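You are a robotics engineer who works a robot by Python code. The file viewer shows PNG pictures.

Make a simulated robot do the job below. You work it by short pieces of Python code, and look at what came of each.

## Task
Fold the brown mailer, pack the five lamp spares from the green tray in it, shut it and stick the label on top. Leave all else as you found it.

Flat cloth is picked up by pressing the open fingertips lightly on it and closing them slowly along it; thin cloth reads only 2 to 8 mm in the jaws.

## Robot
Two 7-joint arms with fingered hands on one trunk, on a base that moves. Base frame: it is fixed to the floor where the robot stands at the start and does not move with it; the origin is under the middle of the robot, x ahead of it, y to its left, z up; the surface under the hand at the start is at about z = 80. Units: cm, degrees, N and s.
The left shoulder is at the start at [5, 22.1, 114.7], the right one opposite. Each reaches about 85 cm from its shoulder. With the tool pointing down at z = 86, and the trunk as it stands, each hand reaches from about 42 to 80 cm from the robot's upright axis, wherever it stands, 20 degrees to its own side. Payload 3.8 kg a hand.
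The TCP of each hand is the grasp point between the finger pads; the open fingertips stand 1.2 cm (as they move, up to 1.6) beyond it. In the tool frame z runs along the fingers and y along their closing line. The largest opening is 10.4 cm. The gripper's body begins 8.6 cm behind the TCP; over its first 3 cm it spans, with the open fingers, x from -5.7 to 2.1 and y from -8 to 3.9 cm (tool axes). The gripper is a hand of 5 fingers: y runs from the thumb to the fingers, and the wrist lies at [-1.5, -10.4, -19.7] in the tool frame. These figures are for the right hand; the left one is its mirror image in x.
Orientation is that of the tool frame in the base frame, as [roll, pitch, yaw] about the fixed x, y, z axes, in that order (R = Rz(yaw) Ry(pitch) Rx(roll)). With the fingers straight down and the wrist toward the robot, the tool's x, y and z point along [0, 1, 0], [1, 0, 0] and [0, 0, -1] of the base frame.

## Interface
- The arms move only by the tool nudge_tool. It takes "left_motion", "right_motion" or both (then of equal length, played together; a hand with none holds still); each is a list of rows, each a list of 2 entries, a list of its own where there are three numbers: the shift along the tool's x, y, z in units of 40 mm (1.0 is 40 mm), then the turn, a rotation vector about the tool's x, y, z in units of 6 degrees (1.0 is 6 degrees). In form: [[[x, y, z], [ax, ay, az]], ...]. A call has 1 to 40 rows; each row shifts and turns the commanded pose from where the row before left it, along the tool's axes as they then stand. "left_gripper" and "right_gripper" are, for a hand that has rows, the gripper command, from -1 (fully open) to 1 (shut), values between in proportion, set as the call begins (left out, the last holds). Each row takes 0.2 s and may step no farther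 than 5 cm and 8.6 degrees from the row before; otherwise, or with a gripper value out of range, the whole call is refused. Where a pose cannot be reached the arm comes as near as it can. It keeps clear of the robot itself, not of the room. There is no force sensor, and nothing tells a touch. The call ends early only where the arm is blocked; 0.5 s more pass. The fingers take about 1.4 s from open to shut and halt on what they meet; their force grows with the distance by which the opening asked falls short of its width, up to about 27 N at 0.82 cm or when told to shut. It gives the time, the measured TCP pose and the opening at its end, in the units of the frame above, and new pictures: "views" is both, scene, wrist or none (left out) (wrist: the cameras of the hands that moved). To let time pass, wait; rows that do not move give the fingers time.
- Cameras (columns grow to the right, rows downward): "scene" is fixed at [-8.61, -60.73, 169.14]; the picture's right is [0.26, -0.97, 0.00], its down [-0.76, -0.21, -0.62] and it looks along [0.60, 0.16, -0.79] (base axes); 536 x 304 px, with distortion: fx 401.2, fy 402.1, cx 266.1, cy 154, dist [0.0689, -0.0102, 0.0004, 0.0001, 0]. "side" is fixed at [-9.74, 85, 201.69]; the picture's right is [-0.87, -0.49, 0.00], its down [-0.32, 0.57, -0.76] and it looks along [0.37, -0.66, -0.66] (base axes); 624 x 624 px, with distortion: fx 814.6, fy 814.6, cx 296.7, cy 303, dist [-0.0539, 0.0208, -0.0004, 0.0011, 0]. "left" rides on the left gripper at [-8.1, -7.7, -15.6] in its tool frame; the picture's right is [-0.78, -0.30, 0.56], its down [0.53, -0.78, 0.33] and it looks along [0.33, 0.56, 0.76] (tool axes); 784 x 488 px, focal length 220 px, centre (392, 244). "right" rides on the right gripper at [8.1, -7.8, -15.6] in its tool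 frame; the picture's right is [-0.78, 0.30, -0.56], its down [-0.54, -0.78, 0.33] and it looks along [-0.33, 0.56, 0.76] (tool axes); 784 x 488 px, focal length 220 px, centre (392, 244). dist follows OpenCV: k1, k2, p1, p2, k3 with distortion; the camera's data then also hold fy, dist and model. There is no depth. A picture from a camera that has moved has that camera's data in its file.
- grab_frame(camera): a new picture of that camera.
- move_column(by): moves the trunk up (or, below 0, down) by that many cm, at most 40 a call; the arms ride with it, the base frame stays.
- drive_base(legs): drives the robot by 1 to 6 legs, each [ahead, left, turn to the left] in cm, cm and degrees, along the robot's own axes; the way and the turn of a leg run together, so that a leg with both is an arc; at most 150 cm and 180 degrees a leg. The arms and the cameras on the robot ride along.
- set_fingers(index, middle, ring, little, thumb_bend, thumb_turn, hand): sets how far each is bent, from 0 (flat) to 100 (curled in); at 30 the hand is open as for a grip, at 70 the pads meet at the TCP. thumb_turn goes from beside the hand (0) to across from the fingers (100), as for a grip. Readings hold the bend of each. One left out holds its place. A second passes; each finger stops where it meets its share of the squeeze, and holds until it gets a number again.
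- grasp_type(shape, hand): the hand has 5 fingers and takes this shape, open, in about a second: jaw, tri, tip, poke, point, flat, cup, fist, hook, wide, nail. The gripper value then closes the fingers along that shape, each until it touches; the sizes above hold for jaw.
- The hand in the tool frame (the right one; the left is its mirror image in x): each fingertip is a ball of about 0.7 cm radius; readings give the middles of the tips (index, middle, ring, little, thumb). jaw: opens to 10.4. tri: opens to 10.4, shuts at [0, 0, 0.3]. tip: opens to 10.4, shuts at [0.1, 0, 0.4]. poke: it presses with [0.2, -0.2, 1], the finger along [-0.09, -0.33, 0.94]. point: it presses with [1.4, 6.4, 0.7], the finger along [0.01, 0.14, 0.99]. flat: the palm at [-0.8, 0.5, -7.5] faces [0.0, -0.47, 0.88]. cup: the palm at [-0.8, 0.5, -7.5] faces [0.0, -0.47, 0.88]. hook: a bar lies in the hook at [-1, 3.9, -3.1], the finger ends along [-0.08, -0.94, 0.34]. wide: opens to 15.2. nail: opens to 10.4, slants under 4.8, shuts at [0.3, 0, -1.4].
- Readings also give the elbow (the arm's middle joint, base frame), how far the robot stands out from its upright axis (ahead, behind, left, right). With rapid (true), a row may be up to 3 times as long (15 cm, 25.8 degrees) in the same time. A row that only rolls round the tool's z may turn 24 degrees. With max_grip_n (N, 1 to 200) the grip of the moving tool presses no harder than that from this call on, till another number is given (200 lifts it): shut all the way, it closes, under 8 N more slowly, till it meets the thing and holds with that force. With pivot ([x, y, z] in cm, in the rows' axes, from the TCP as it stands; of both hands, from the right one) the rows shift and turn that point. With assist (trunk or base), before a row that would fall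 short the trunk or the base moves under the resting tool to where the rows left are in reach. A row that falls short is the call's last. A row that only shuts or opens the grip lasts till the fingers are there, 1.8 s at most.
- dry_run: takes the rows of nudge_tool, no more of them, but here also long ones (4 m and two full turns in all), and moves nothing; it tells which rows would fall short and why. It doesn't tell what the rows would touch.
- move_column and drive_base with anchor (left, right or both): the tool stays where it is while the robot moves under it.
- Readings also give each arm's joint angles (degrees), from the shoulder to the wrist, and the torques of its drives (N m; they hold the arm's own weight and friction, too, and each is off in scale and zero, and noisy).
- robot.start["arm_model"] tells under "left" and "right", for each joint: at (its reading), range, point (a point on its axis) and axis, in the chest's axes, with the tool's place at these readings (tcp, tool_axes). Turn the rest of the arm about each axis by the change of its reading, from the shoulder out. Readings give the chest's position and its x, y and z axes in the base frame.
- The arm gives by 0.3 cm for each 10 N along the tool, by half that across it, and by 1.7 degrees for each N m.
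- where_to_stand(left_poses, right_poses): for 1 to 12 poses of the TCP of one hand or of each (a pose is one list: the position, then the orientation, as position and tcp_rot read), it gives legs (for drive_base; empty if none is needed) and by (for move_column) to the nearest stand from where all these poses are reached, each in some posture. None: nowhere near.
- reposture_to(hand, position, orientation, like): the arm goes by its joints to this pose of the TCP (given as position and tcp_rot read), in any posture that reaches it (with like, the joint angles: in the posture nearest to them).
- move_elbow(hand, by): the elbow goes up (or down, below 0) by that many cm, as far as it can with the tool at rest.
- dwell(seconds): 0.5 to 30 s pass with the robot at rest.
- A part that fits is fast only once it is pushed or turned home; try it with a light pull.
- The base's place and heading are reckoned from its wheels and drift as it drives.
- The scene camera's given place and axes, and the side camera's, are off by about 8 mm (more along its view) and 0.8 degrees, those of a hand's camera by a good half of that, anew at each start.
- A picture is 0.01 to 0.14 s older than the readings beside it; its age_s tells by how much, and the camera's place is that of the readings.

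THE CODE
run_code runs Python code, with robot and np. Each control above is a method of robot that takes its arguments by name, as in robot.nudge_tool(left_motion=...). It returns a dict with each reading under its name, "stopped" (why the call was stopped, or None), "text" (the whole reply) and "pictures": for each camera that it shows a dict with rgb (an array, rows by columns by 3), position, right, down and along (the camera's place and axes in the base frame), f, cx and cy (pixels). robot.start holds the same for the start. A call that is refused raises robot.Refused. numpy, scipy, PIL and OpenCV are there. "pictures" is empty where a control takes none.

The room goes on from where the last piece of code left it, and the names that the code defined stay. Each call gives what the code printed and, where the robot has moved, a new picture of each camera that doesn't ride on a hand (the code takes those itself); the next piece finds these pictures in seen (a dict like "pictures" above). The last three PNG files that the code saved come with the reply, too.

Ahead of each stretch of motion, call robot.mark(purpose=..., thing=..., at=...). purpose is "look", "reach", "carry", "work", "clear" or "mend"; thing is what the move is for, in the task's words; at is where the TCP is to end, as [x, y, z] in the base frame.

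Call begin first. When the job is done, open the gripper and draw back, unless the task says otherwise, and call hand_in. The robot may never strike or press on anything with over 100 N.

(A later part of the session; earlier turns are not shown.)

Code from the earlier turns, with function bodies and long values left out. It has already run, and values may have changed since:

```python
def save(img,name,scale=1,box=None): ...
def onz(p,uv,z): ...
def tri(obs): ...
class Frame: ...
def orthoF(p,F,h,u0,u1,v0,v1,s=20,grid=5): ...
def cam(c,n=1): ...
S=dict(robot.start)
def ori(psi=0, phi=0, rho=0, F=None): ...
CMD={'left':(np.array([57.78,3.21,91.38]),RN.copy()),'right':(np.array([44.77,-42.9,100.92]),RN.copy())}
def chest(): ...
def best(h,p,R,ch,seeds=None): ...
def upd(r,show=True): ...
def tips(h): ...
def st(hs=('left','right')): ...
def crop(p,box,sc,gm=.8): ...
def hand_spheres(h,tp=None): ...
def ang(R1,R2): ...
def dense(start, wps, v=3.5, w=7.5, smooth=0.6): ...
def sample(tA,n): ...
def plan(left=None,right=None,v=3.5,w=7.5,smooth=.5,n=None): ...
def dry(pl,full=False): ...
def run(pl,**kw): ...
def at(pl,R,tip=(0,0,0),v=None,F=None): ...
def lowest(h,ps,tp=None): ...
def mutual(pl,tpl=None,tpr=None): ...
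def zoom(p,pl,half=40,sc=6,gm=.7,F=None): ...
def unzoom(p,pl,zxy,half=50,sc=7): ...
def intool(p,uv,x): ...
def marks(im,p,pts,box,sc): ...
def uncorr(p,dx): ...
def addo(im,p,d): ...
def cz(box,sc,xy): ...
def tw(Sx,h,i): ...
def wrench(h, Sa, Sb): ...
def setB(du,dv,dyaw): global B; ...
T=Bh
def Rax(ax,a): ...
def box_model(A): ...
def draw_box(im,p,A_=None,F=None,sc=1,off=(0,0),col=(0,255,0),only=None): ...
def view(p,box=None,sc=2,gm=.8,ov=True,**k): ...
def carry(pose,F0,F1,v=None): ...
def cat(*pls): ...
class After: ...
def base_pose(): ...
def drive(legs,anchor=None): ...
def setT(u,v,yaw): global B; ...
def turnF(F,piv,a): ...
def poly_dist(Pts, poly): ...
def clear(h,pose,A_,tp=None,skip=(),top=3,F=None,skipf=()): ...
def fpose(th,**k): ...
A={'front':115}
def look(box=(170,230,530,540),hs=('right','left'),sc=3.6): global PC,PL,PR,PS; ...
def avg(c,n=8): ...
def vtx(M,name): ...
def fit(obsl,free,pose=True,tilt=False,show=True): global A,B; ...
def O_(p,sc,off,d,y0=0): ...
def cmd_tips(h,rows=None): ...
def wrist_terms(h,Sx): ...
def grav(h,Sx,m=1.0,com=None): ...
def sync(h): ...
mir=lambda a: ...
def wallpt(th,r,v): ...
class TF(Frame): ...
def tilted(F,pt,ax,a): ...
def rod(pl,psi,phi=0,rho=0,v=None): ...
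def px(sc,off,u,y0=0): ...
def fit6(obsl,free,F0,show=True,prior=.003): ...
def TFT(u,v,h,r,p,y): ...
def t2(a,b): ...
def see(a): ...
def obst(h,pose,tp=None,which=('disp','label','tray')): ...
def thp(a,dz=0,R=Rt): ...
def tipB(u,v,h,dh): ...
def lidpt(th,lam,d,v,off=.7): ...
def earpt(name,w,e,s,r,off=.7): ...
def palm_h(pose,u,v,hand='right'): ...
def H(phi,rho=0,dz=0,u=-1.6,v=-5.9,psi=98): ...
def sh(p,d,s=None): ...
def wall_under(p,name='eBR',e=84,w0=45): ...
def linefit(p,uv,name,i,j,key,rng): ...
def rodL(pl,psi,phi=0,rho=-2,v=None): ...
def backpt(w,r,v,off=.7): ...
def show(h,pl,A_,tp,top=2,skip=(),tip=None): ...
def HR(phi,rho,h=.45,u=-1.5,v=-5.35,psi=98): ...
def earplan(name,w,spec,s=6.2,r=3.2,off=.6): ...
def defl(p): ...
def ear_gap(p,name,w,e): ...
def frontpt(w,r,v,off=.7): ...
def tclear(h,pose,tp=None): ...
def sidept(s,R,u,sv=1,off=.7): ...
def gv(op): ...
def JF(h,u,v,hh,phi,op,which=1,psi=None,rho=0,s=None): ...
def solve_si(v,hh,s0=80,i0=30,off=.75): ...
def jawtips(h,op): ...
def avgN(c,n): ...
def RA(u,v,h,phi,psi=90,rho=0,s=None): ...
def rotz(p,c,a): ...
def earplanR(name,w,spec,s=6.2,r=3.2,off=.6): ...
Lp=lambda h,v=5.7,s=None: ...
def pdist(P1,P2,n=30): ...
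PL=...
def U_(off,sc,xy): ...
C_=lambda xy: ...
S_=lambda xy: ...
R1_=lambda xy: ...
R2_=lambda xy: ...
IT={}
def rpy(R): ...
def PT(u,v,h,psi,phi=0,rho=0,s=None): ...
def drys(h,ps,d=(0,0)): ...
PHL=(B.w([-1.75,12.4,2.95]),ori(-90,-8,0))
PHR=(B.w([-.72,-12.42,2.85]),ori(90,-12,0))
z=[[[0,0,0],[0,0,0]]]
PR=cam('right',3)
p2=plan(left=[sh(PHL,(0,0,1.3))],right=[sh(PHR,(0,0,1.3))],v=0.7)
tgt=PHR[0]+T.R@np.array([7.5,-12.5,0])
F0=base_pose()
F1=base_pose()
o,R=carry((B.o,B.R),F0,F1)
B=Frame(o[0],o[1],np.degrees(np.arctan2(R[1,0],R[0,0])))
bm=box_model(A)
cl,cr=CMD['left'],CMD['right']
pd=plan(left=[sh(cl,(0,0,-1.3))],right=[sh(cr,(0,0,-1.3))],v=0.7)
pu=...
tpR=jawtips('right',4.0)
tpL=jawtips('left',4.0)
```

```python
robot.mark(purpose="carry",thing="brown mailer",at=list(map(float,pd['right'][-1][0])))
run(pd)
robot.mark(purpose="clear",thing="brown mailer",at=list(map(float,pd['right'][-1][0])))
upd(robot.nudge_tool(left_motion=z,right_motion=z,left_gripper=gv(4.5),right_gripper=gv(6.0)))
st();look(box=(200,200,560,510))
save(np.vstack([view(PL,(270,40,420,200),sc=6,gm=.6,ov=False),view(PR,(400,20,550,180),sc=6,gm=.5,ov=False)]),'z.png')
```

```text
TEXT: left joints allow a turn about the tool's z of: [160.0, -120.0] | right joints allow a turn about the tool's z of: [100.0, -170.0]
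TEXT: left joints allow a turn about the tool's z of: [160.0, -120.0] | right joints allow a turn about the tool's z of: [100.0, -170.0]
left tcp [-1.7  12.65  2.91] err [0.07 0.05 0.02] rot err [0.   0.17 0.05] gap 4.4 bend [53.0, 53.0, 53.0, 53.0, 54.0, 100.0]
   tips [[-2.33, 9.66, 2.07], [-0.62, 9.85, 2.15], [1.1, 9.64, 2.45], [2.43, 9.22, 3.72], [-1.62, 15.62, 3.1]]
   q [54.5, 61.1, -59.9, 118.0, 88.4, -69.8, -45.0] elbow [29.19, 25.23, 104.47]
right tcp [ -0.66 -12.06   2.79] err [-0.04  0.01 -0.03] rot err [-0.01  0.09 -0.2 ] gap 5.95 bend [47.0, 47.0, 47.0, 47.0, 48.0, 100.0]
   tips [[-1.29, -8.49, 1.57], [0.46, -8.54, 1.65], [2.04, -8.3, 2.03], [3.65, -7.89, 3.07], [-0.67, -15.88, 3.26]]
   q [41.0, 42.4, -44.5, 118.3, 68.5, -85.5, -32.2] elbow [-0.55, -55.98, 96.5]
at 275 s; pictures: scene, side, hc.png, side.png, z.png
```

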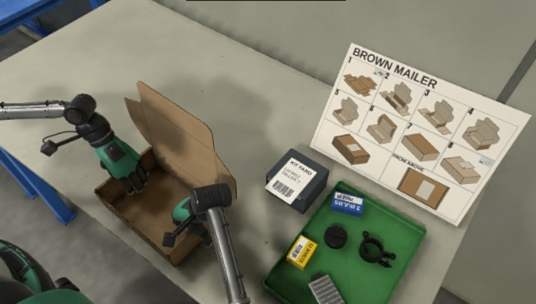

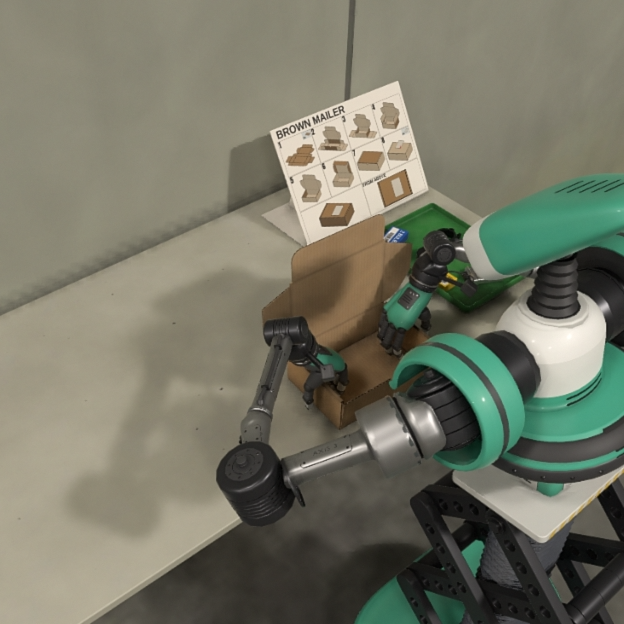

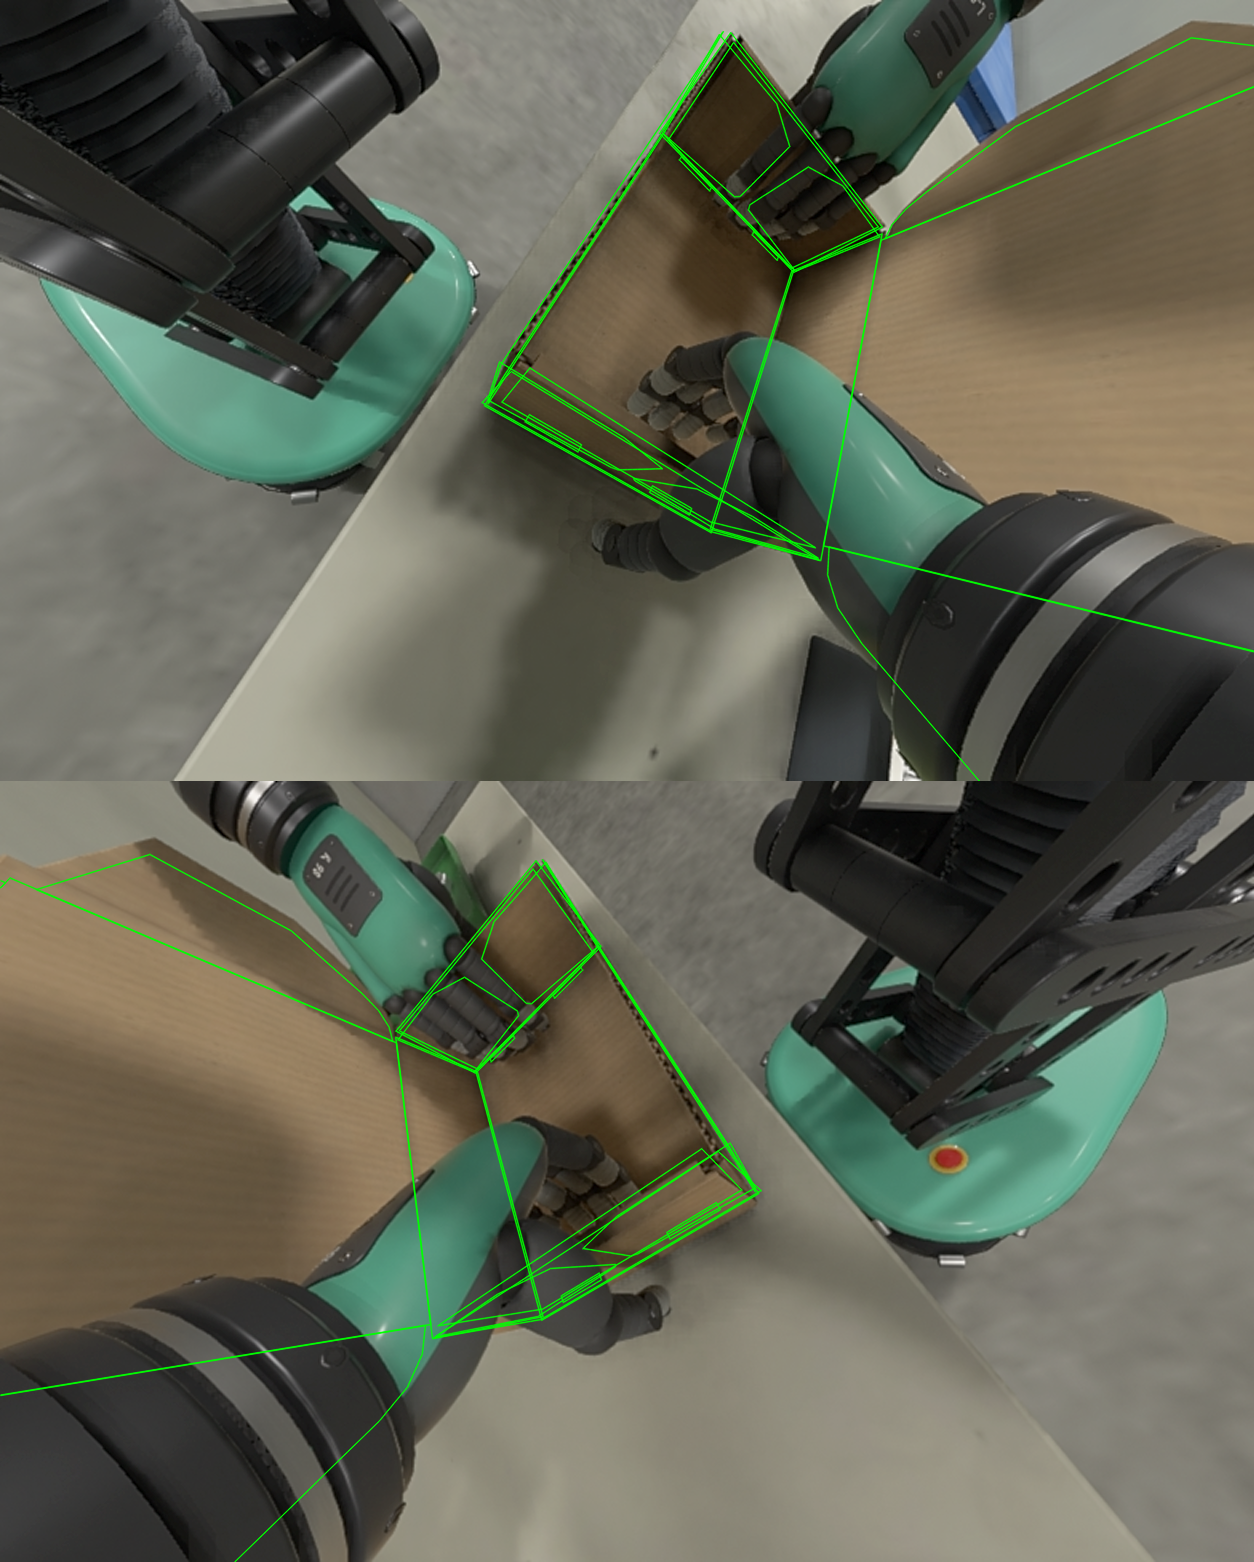

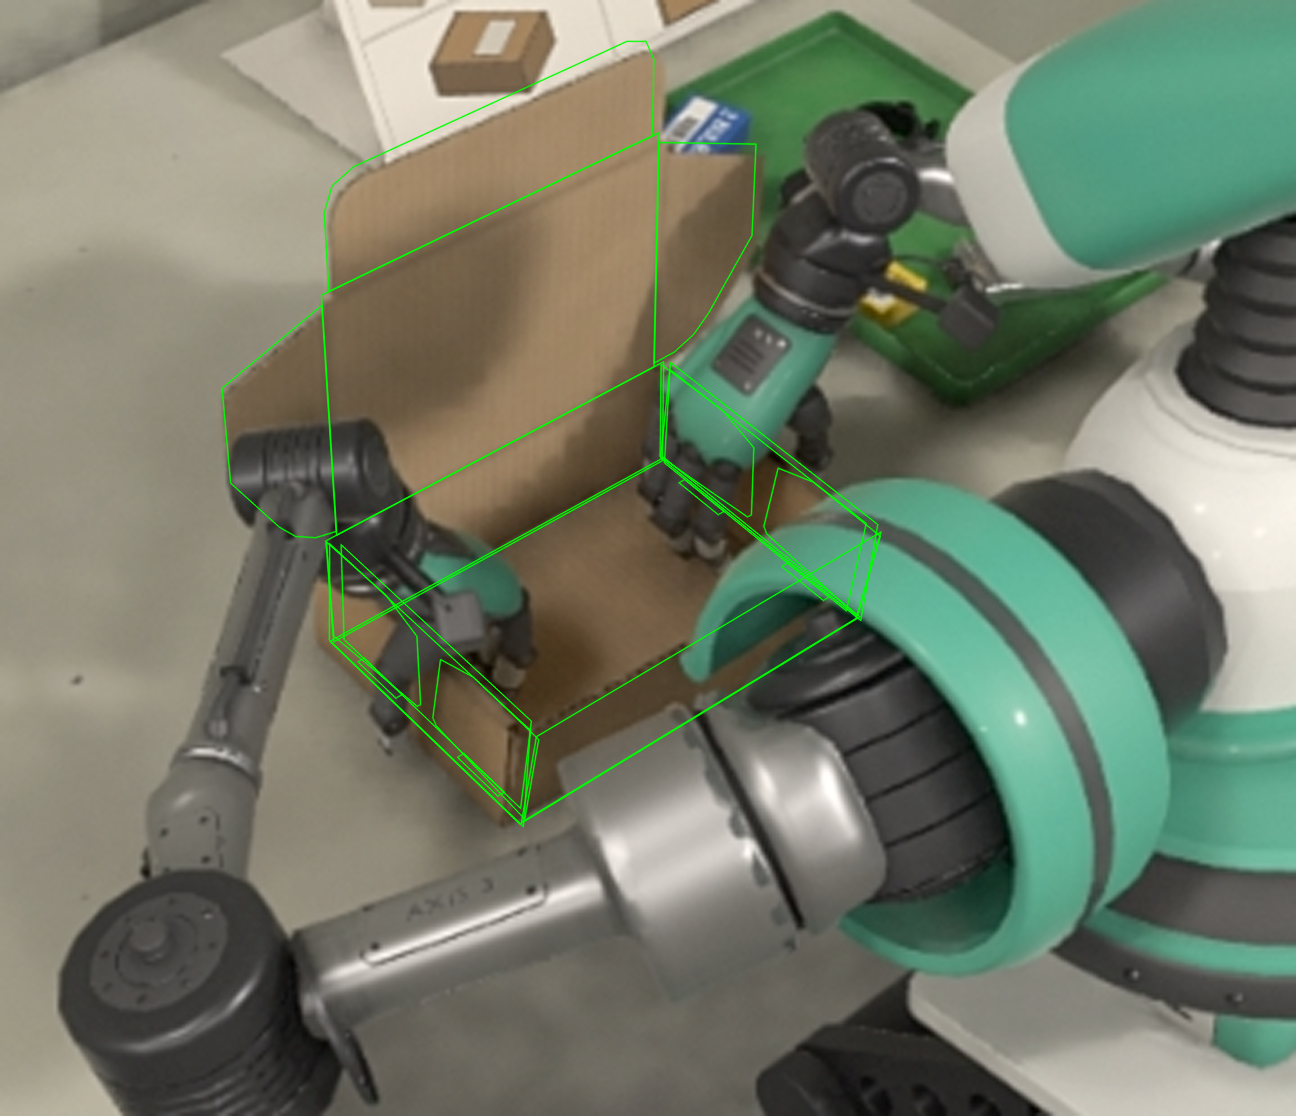

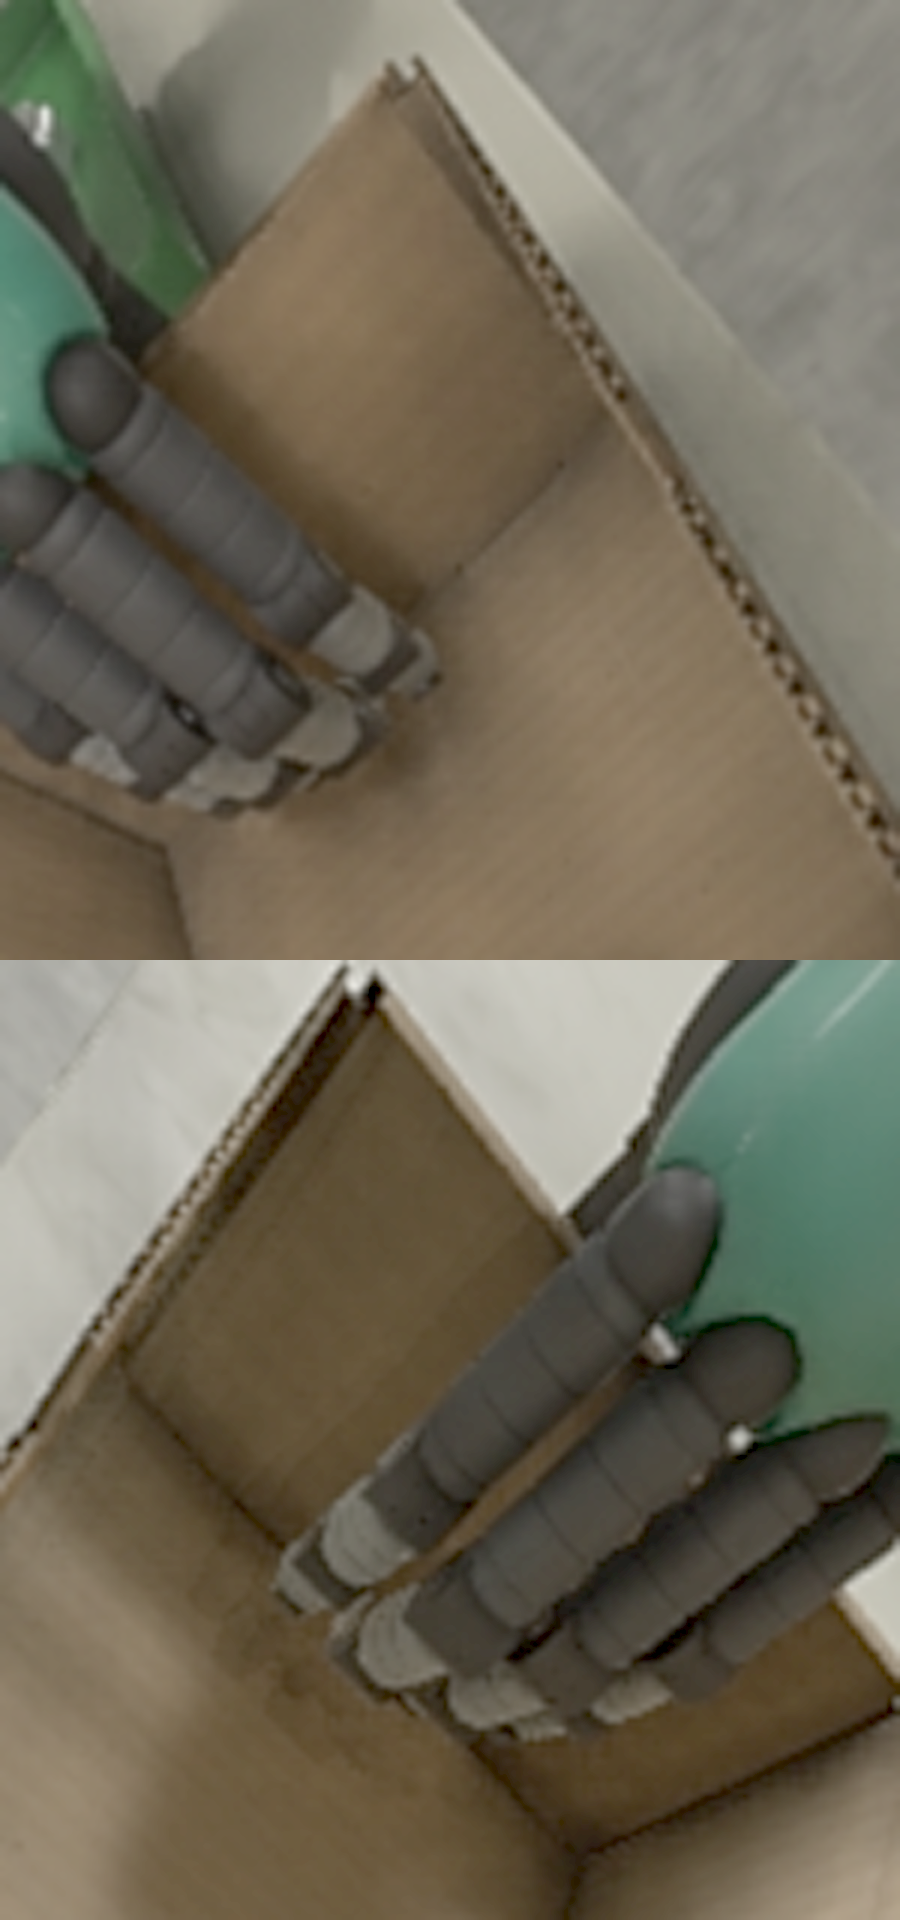

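```python
robot.mark(purpose="reach",thing="finned lamp spare",at=list(map(float,pu['right'][-1][0])))
run(pu)
st()
PR=cam('right',6);PL=cam('left',4);PC=cam('scene');PS=cam('side')
save(view(PR,sc=1.8,ov=False),'hc.png')
save(view(PL,sc=1.6),'l.png')
save(orthoF(PR,T,2.5,-12,28,-68,-38,s=26),'o.png')
```

```text
TEXT: left joints allow a turn about the tool's z of: [130.0, -140.0] | right joints allow a turn about the tool's z of: [50.0, -210.0]
left tcp [ 0.93 23.85 15.08] err [-0.07 -0.15  0.08] rot err [-0.1  -0.2   0.01] gap 4.4 bend [53.0, 53.0, 53.0, 53.0, 54.0, 100.0]
   tips [[0.34, 20.77, 14.66], [2.03, 20.79, 14.7], [3.77, 20.84, 15.07], [5.09, 20.62, 16.39], [0.98, 26.82, 14.84]]
   q [57.7, 74.9, -44.3, 108.4, 115.6, -81.7, -63.2] elbow [26.62, 29.8, 109.92]
right tcp [  5.8 -43.1  13.1] err [0.16 0.1  0.1 ] rot err [-0.08 -0.18 -0.17] gap 5.92 bend [47.0, 47.0, 47.0, 47.0, 48.0, 100.0]
   tips [[9.5, -43.97, 12.65], [8.76, -45.56, 12.72], [8.29, -47.08, 13.15], [7.79, -48.51, 14.29], [2.27, -41.6, 12.76]]
   q [-7.1, 63.0, 23.4, 127.7, 44.3, -85.1, 46.6] elbow [-17.41, -58.56, 102.01]
at 279 s; pictures: scene, side, hc.png, l.png, o.png
```

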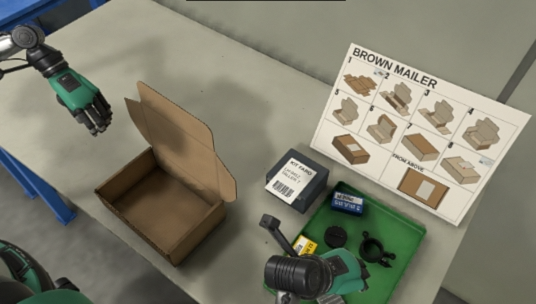

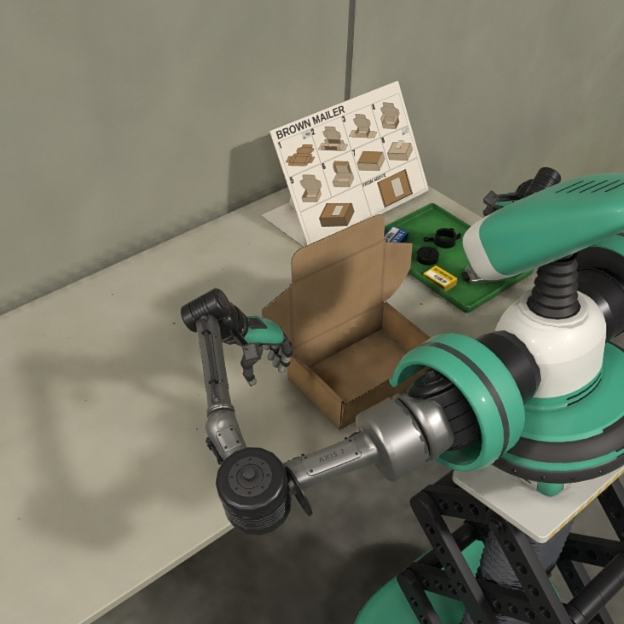

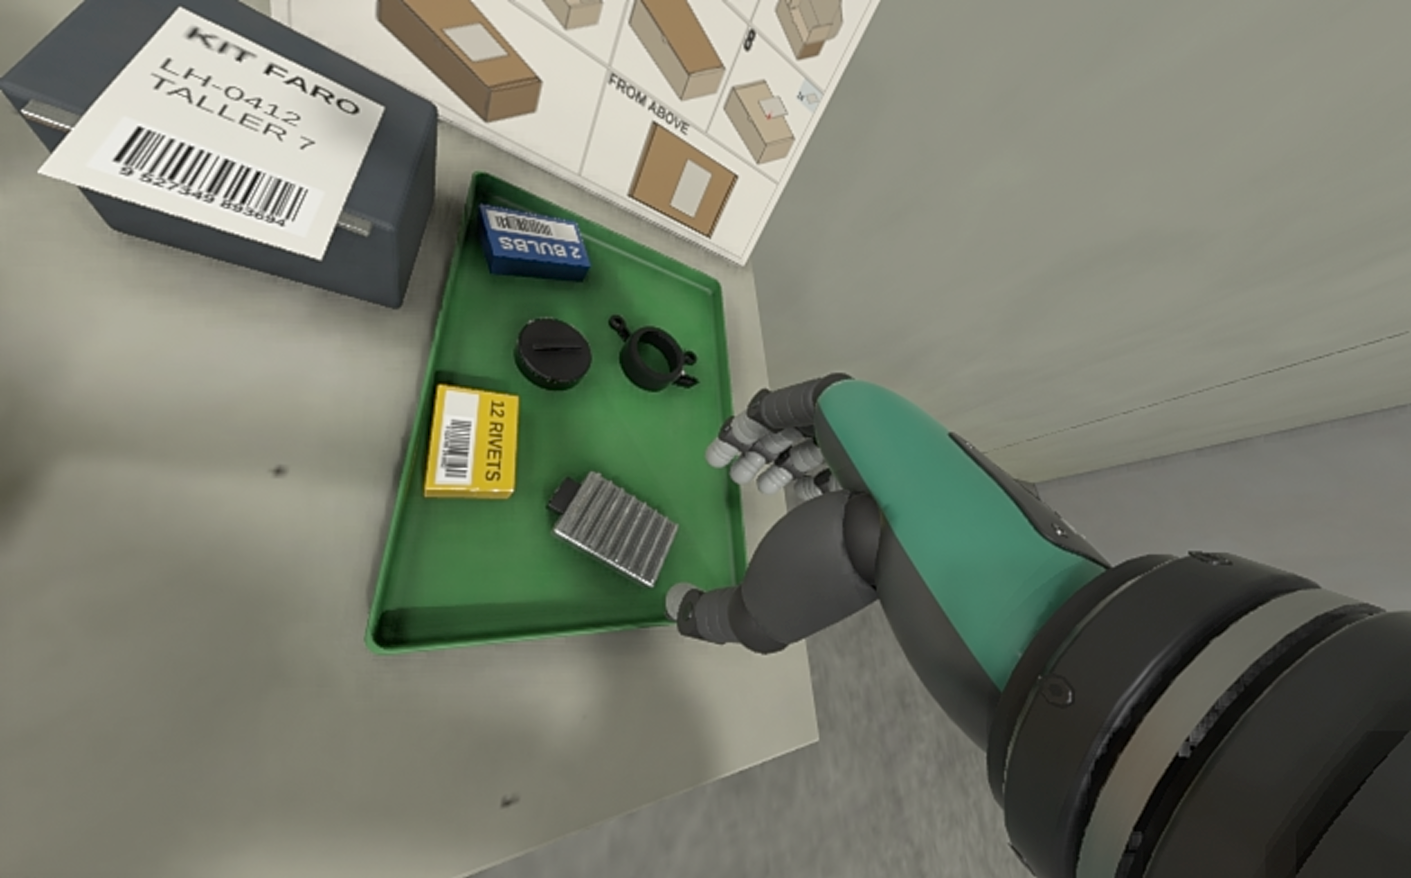

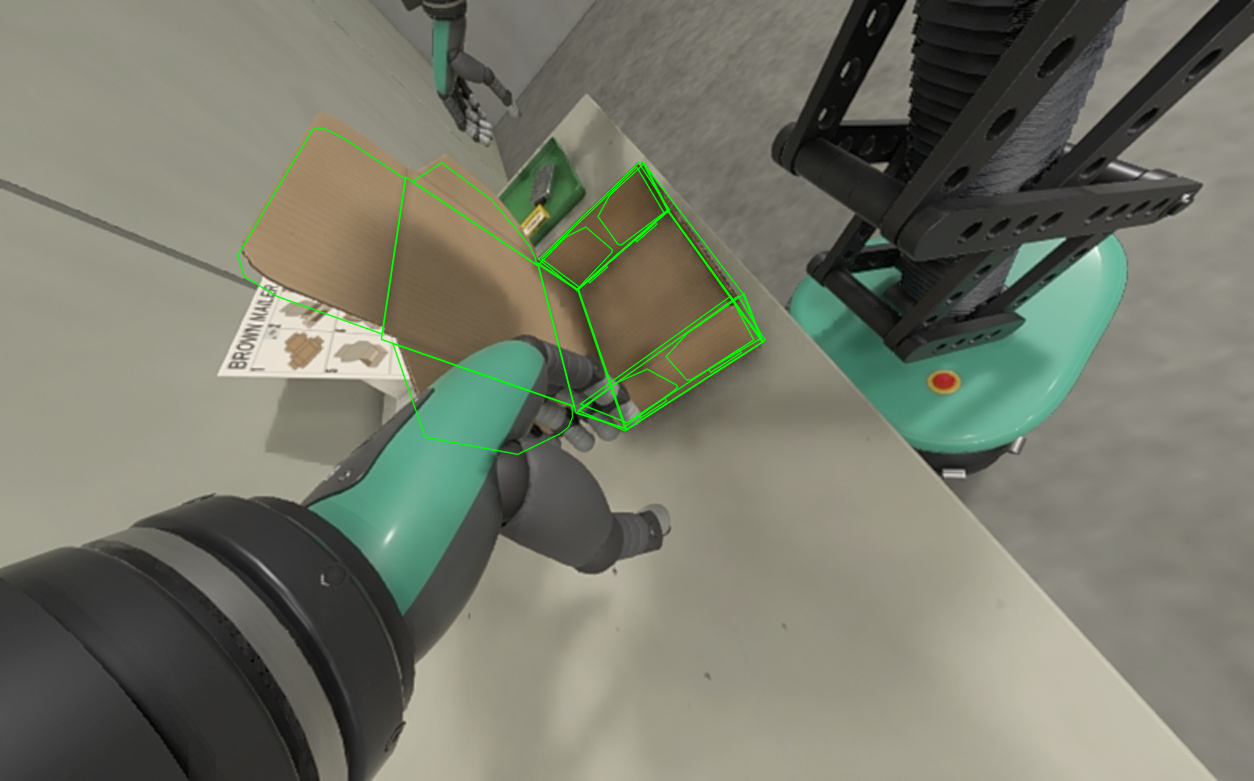

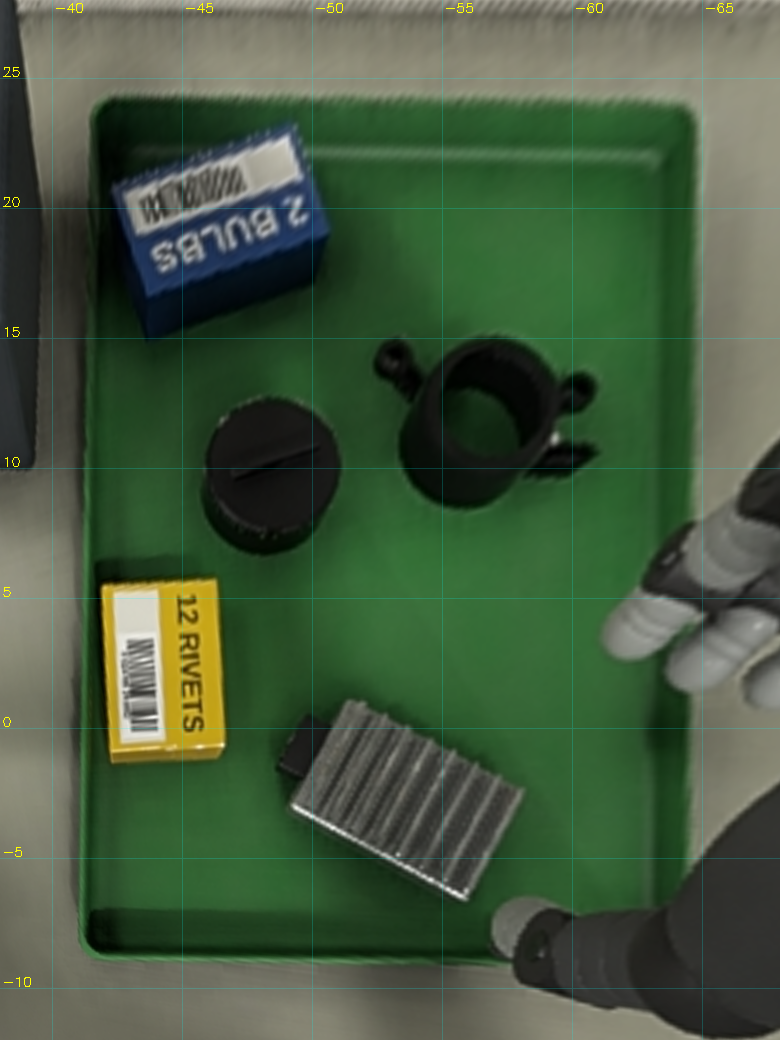

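```python
PR0=PR;PL0=PL
print(T.l(PR['position']),T.l(PL['position']))
a=view(PR,(290,250,390,335),sc=10,gm=.7,ov=False);b=view(PL,(305,80,375,160),sc=1000/70,gm=.7,ov=False)
save(np.vstack([a,b[:,:a.shape[1]]]),'z.png')
save(view(PL,(320,85,500,285),sc=6,gm=.7,ov=False),'l.png')
save(view(PR,(270,160,400,230),sc=10,gm=.5,ov=False),'c.png')
```

```text
[ -7.24 -42.8   28.42] [-14.1   20.92  30.8 ]
at 279 s; pictures: z.png, l.png, c.png
```

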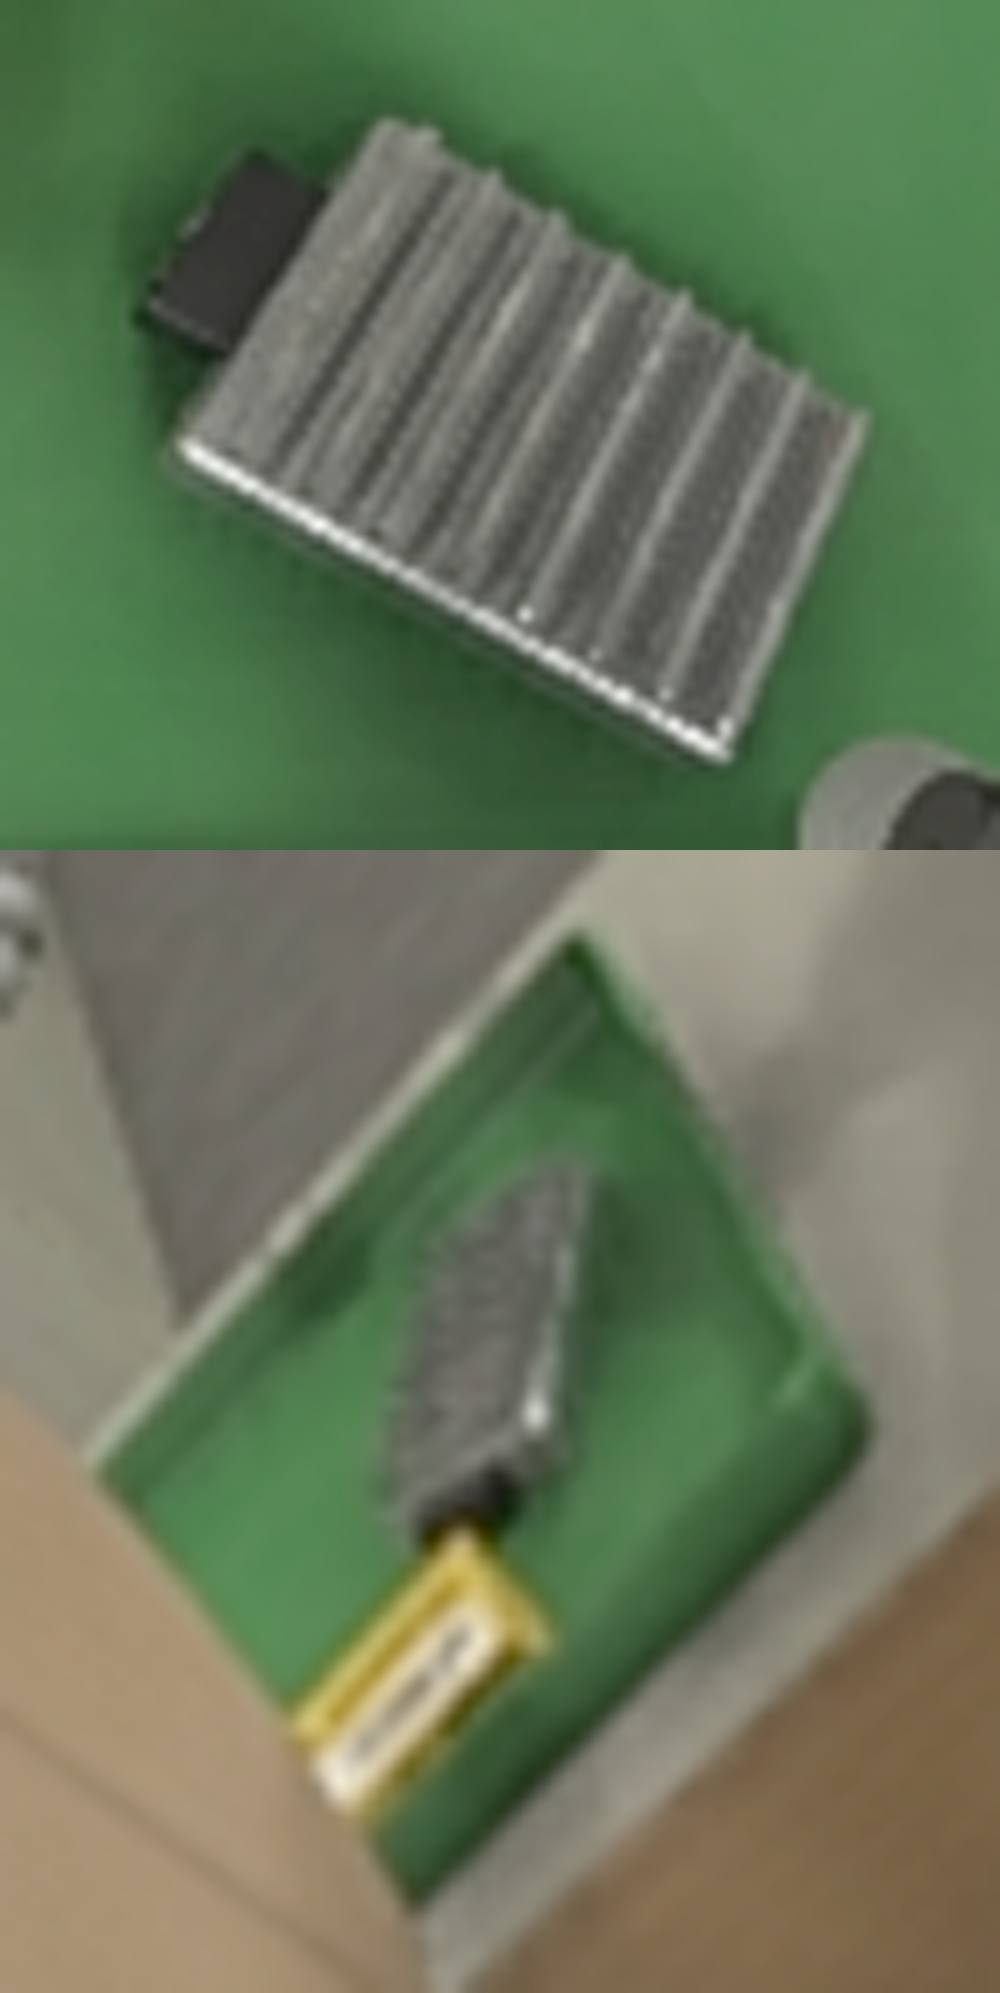

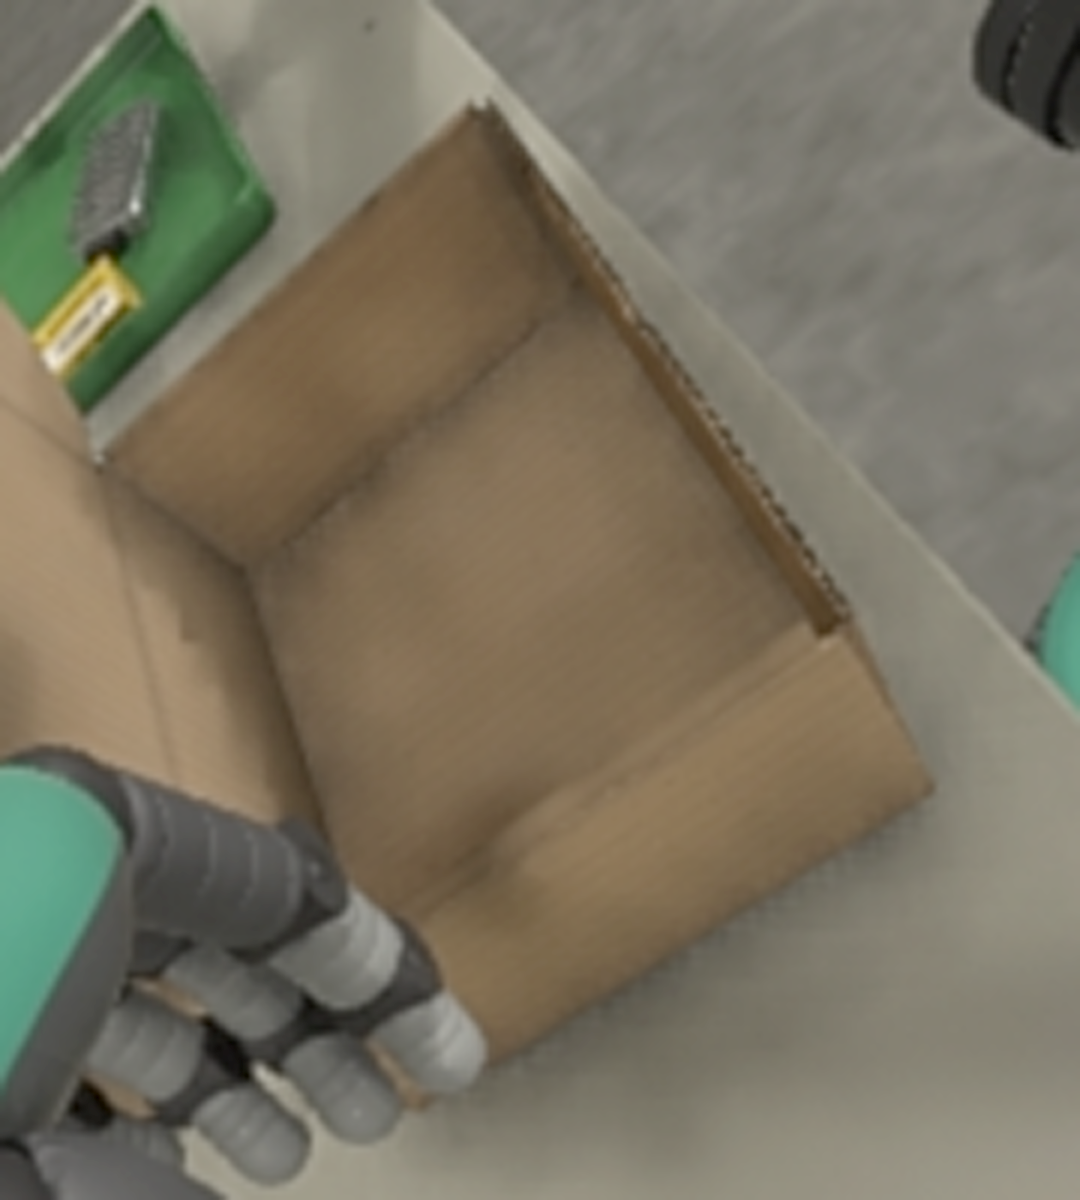

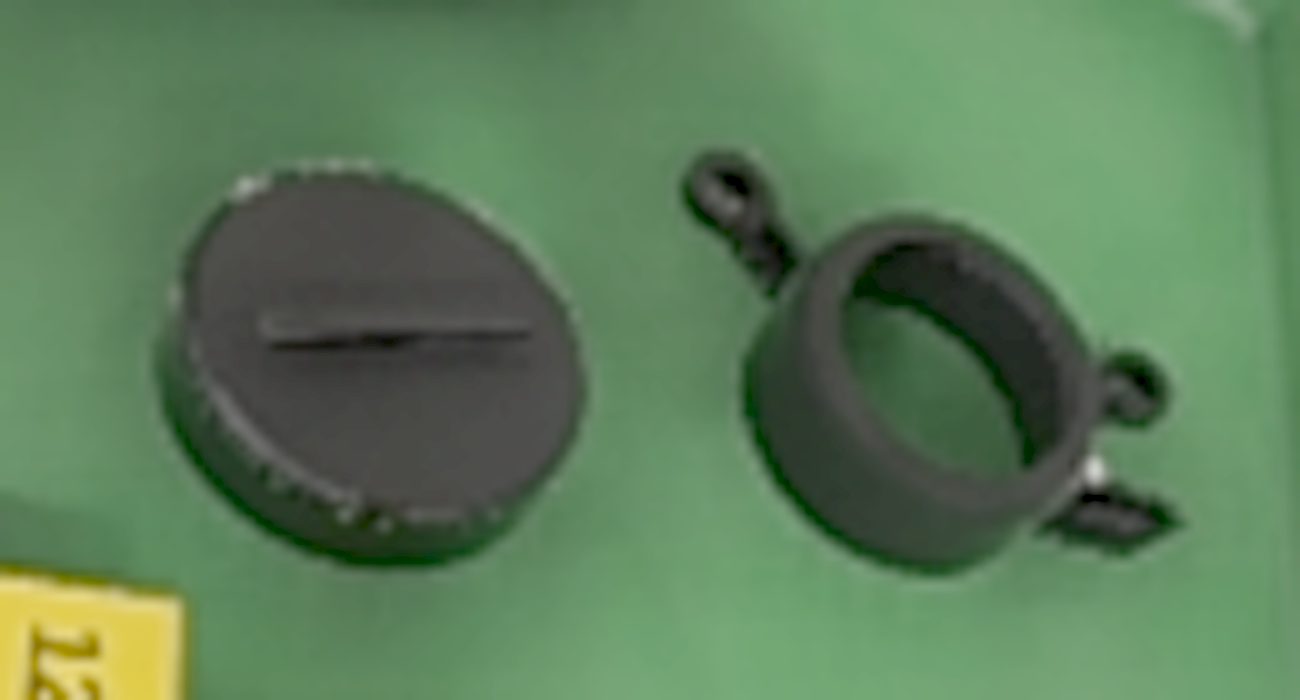

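```python
sl=1000/70
def t2(a,b): 
    r=tri([(PR,U_((290,250),10,a)),(PL,U_((305,80),sl,(b[0],b[1]-850)))]);return r
for a,b in [((185,450),(535,1412)),((725,755),(580,1165)),((868,412),(432,1240)),((385,122),(385,1500))]:
    r=t2(a,b);print(T.l(r[0]).round(2),r[1:])
r=tri([(PR,U_((0,0),1.8,(515,487))),(PL,U_((305,80),sl,(465,1545-850)))]);print('yellow',T.l(r[0]).round(2),r[1:])
r=tri([(PR,U_((0,0),1.8,(372,650))),(PL,U_((305,80),sl,(862,1405-850)))]);print('tray',T.l(r[0]).round(2),r[1:])
print(IT)
```

```text
[ -2.98 -49.29   2.34] ([0.0062249246773469205, 0.006224924677351111],)
[ -6.41 -55.93   2.41] ([0.1472646765975517, 0.14726467659754558],)
[ -2.48 -57.92   2.9 ] ([0.10516708524828287, 0.10516708524827738],)
[  1.   -51.37   2.53] ([0.05009925540274271, 0.05009925540274969],)
yellow [ -0.47 -46.67   2.65] ([0.028181316490667078, 0.02818131649065851],)
tray [ -8.73 -41.31   1.36] ([0.01657900072312449, 0.016579000723123963],)
{'Y1': array([  5.79, -41.82,   2.28]), 'Y2': array([  6.  , -46.37,   2.47]), 'Y3': array([ -0.6 , -46.61,   2.55]), 'Y4': array([ -0.82, -42.23,   2.56]), 'Y4b': array([ -0.92, -42.3 ,   1.  ]), 'Y3b': array([ -0.51, -46.64,   0.5 ]), 'B1': array([ 20.72, -42.21,   3.07]), 'B2': array([ 23.29, -49.09,   2.81]), 'B3': array([ 19.32, -50.42,   2.87]), 'B4': array([ 16.82, -43.6 ,   2.79]), 'cap': array([ 10.53, -48.55,   2.15]), 'ring': array([ 12.44, -56.58,   2.98]), 'eye1': array([ 15.81, -53.81,   0.86]), 'eye2': array([ 14.5 , -61.29,   1.03]), 'pin': array([ 12.39, -62.36,   0.07]), 'trayFR': array([ 24.63, -64.85,   2.12])}
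at 279 s; pictures: none, as the robot has not moved
```

```python
obs=O_(PL,6,(320,85),[(('front',3),(490,102)),(('front',2),(848,612)),(('sL',0),(933,790)),(('sL',1),(420,1107))])
print(bm['sL'].round(2).tolist(),bm['iR'].round(2).tolist())
Bk,Ak=B,dict(A)
fit(obs,['front'])
print('scene check');save(view(PC,(80,70,260,280),sc=5.5),'c.png');save(view(PS,(240,200,450,440),sc=5),'s.png')
```

```text
[[-8.6, 12.65, 0.1], [8.6, 12.65, 0.1], [8.6, 12.65, 7.8], [-8.6, 12.65, 7.8]] [[-8.15, -12.2, 7.8], [8.15, -12.2, 7.8], [7.8, -12.2, 0.52], [-7.8, -12.2, 0.52]]
box in T [ -7.76 -10.51   0.  ] yaw -3.27 {'front': 85.3, 'back': 84.2, 'lid': 0.8, 'dR': 10.9, 'dL': -1.0, 'eFL': 90.0, 'eFR': 90.0, 'eBR': 90.0, 'eBL': 90.0, 'sL': 90.0, 'iL': 180.0, 'sR': 90.0, 'iR': 180.0} resid [0.2 0.4 1.3 2.1]
scene check
at 279 s; pictures: c.png, s.png
```

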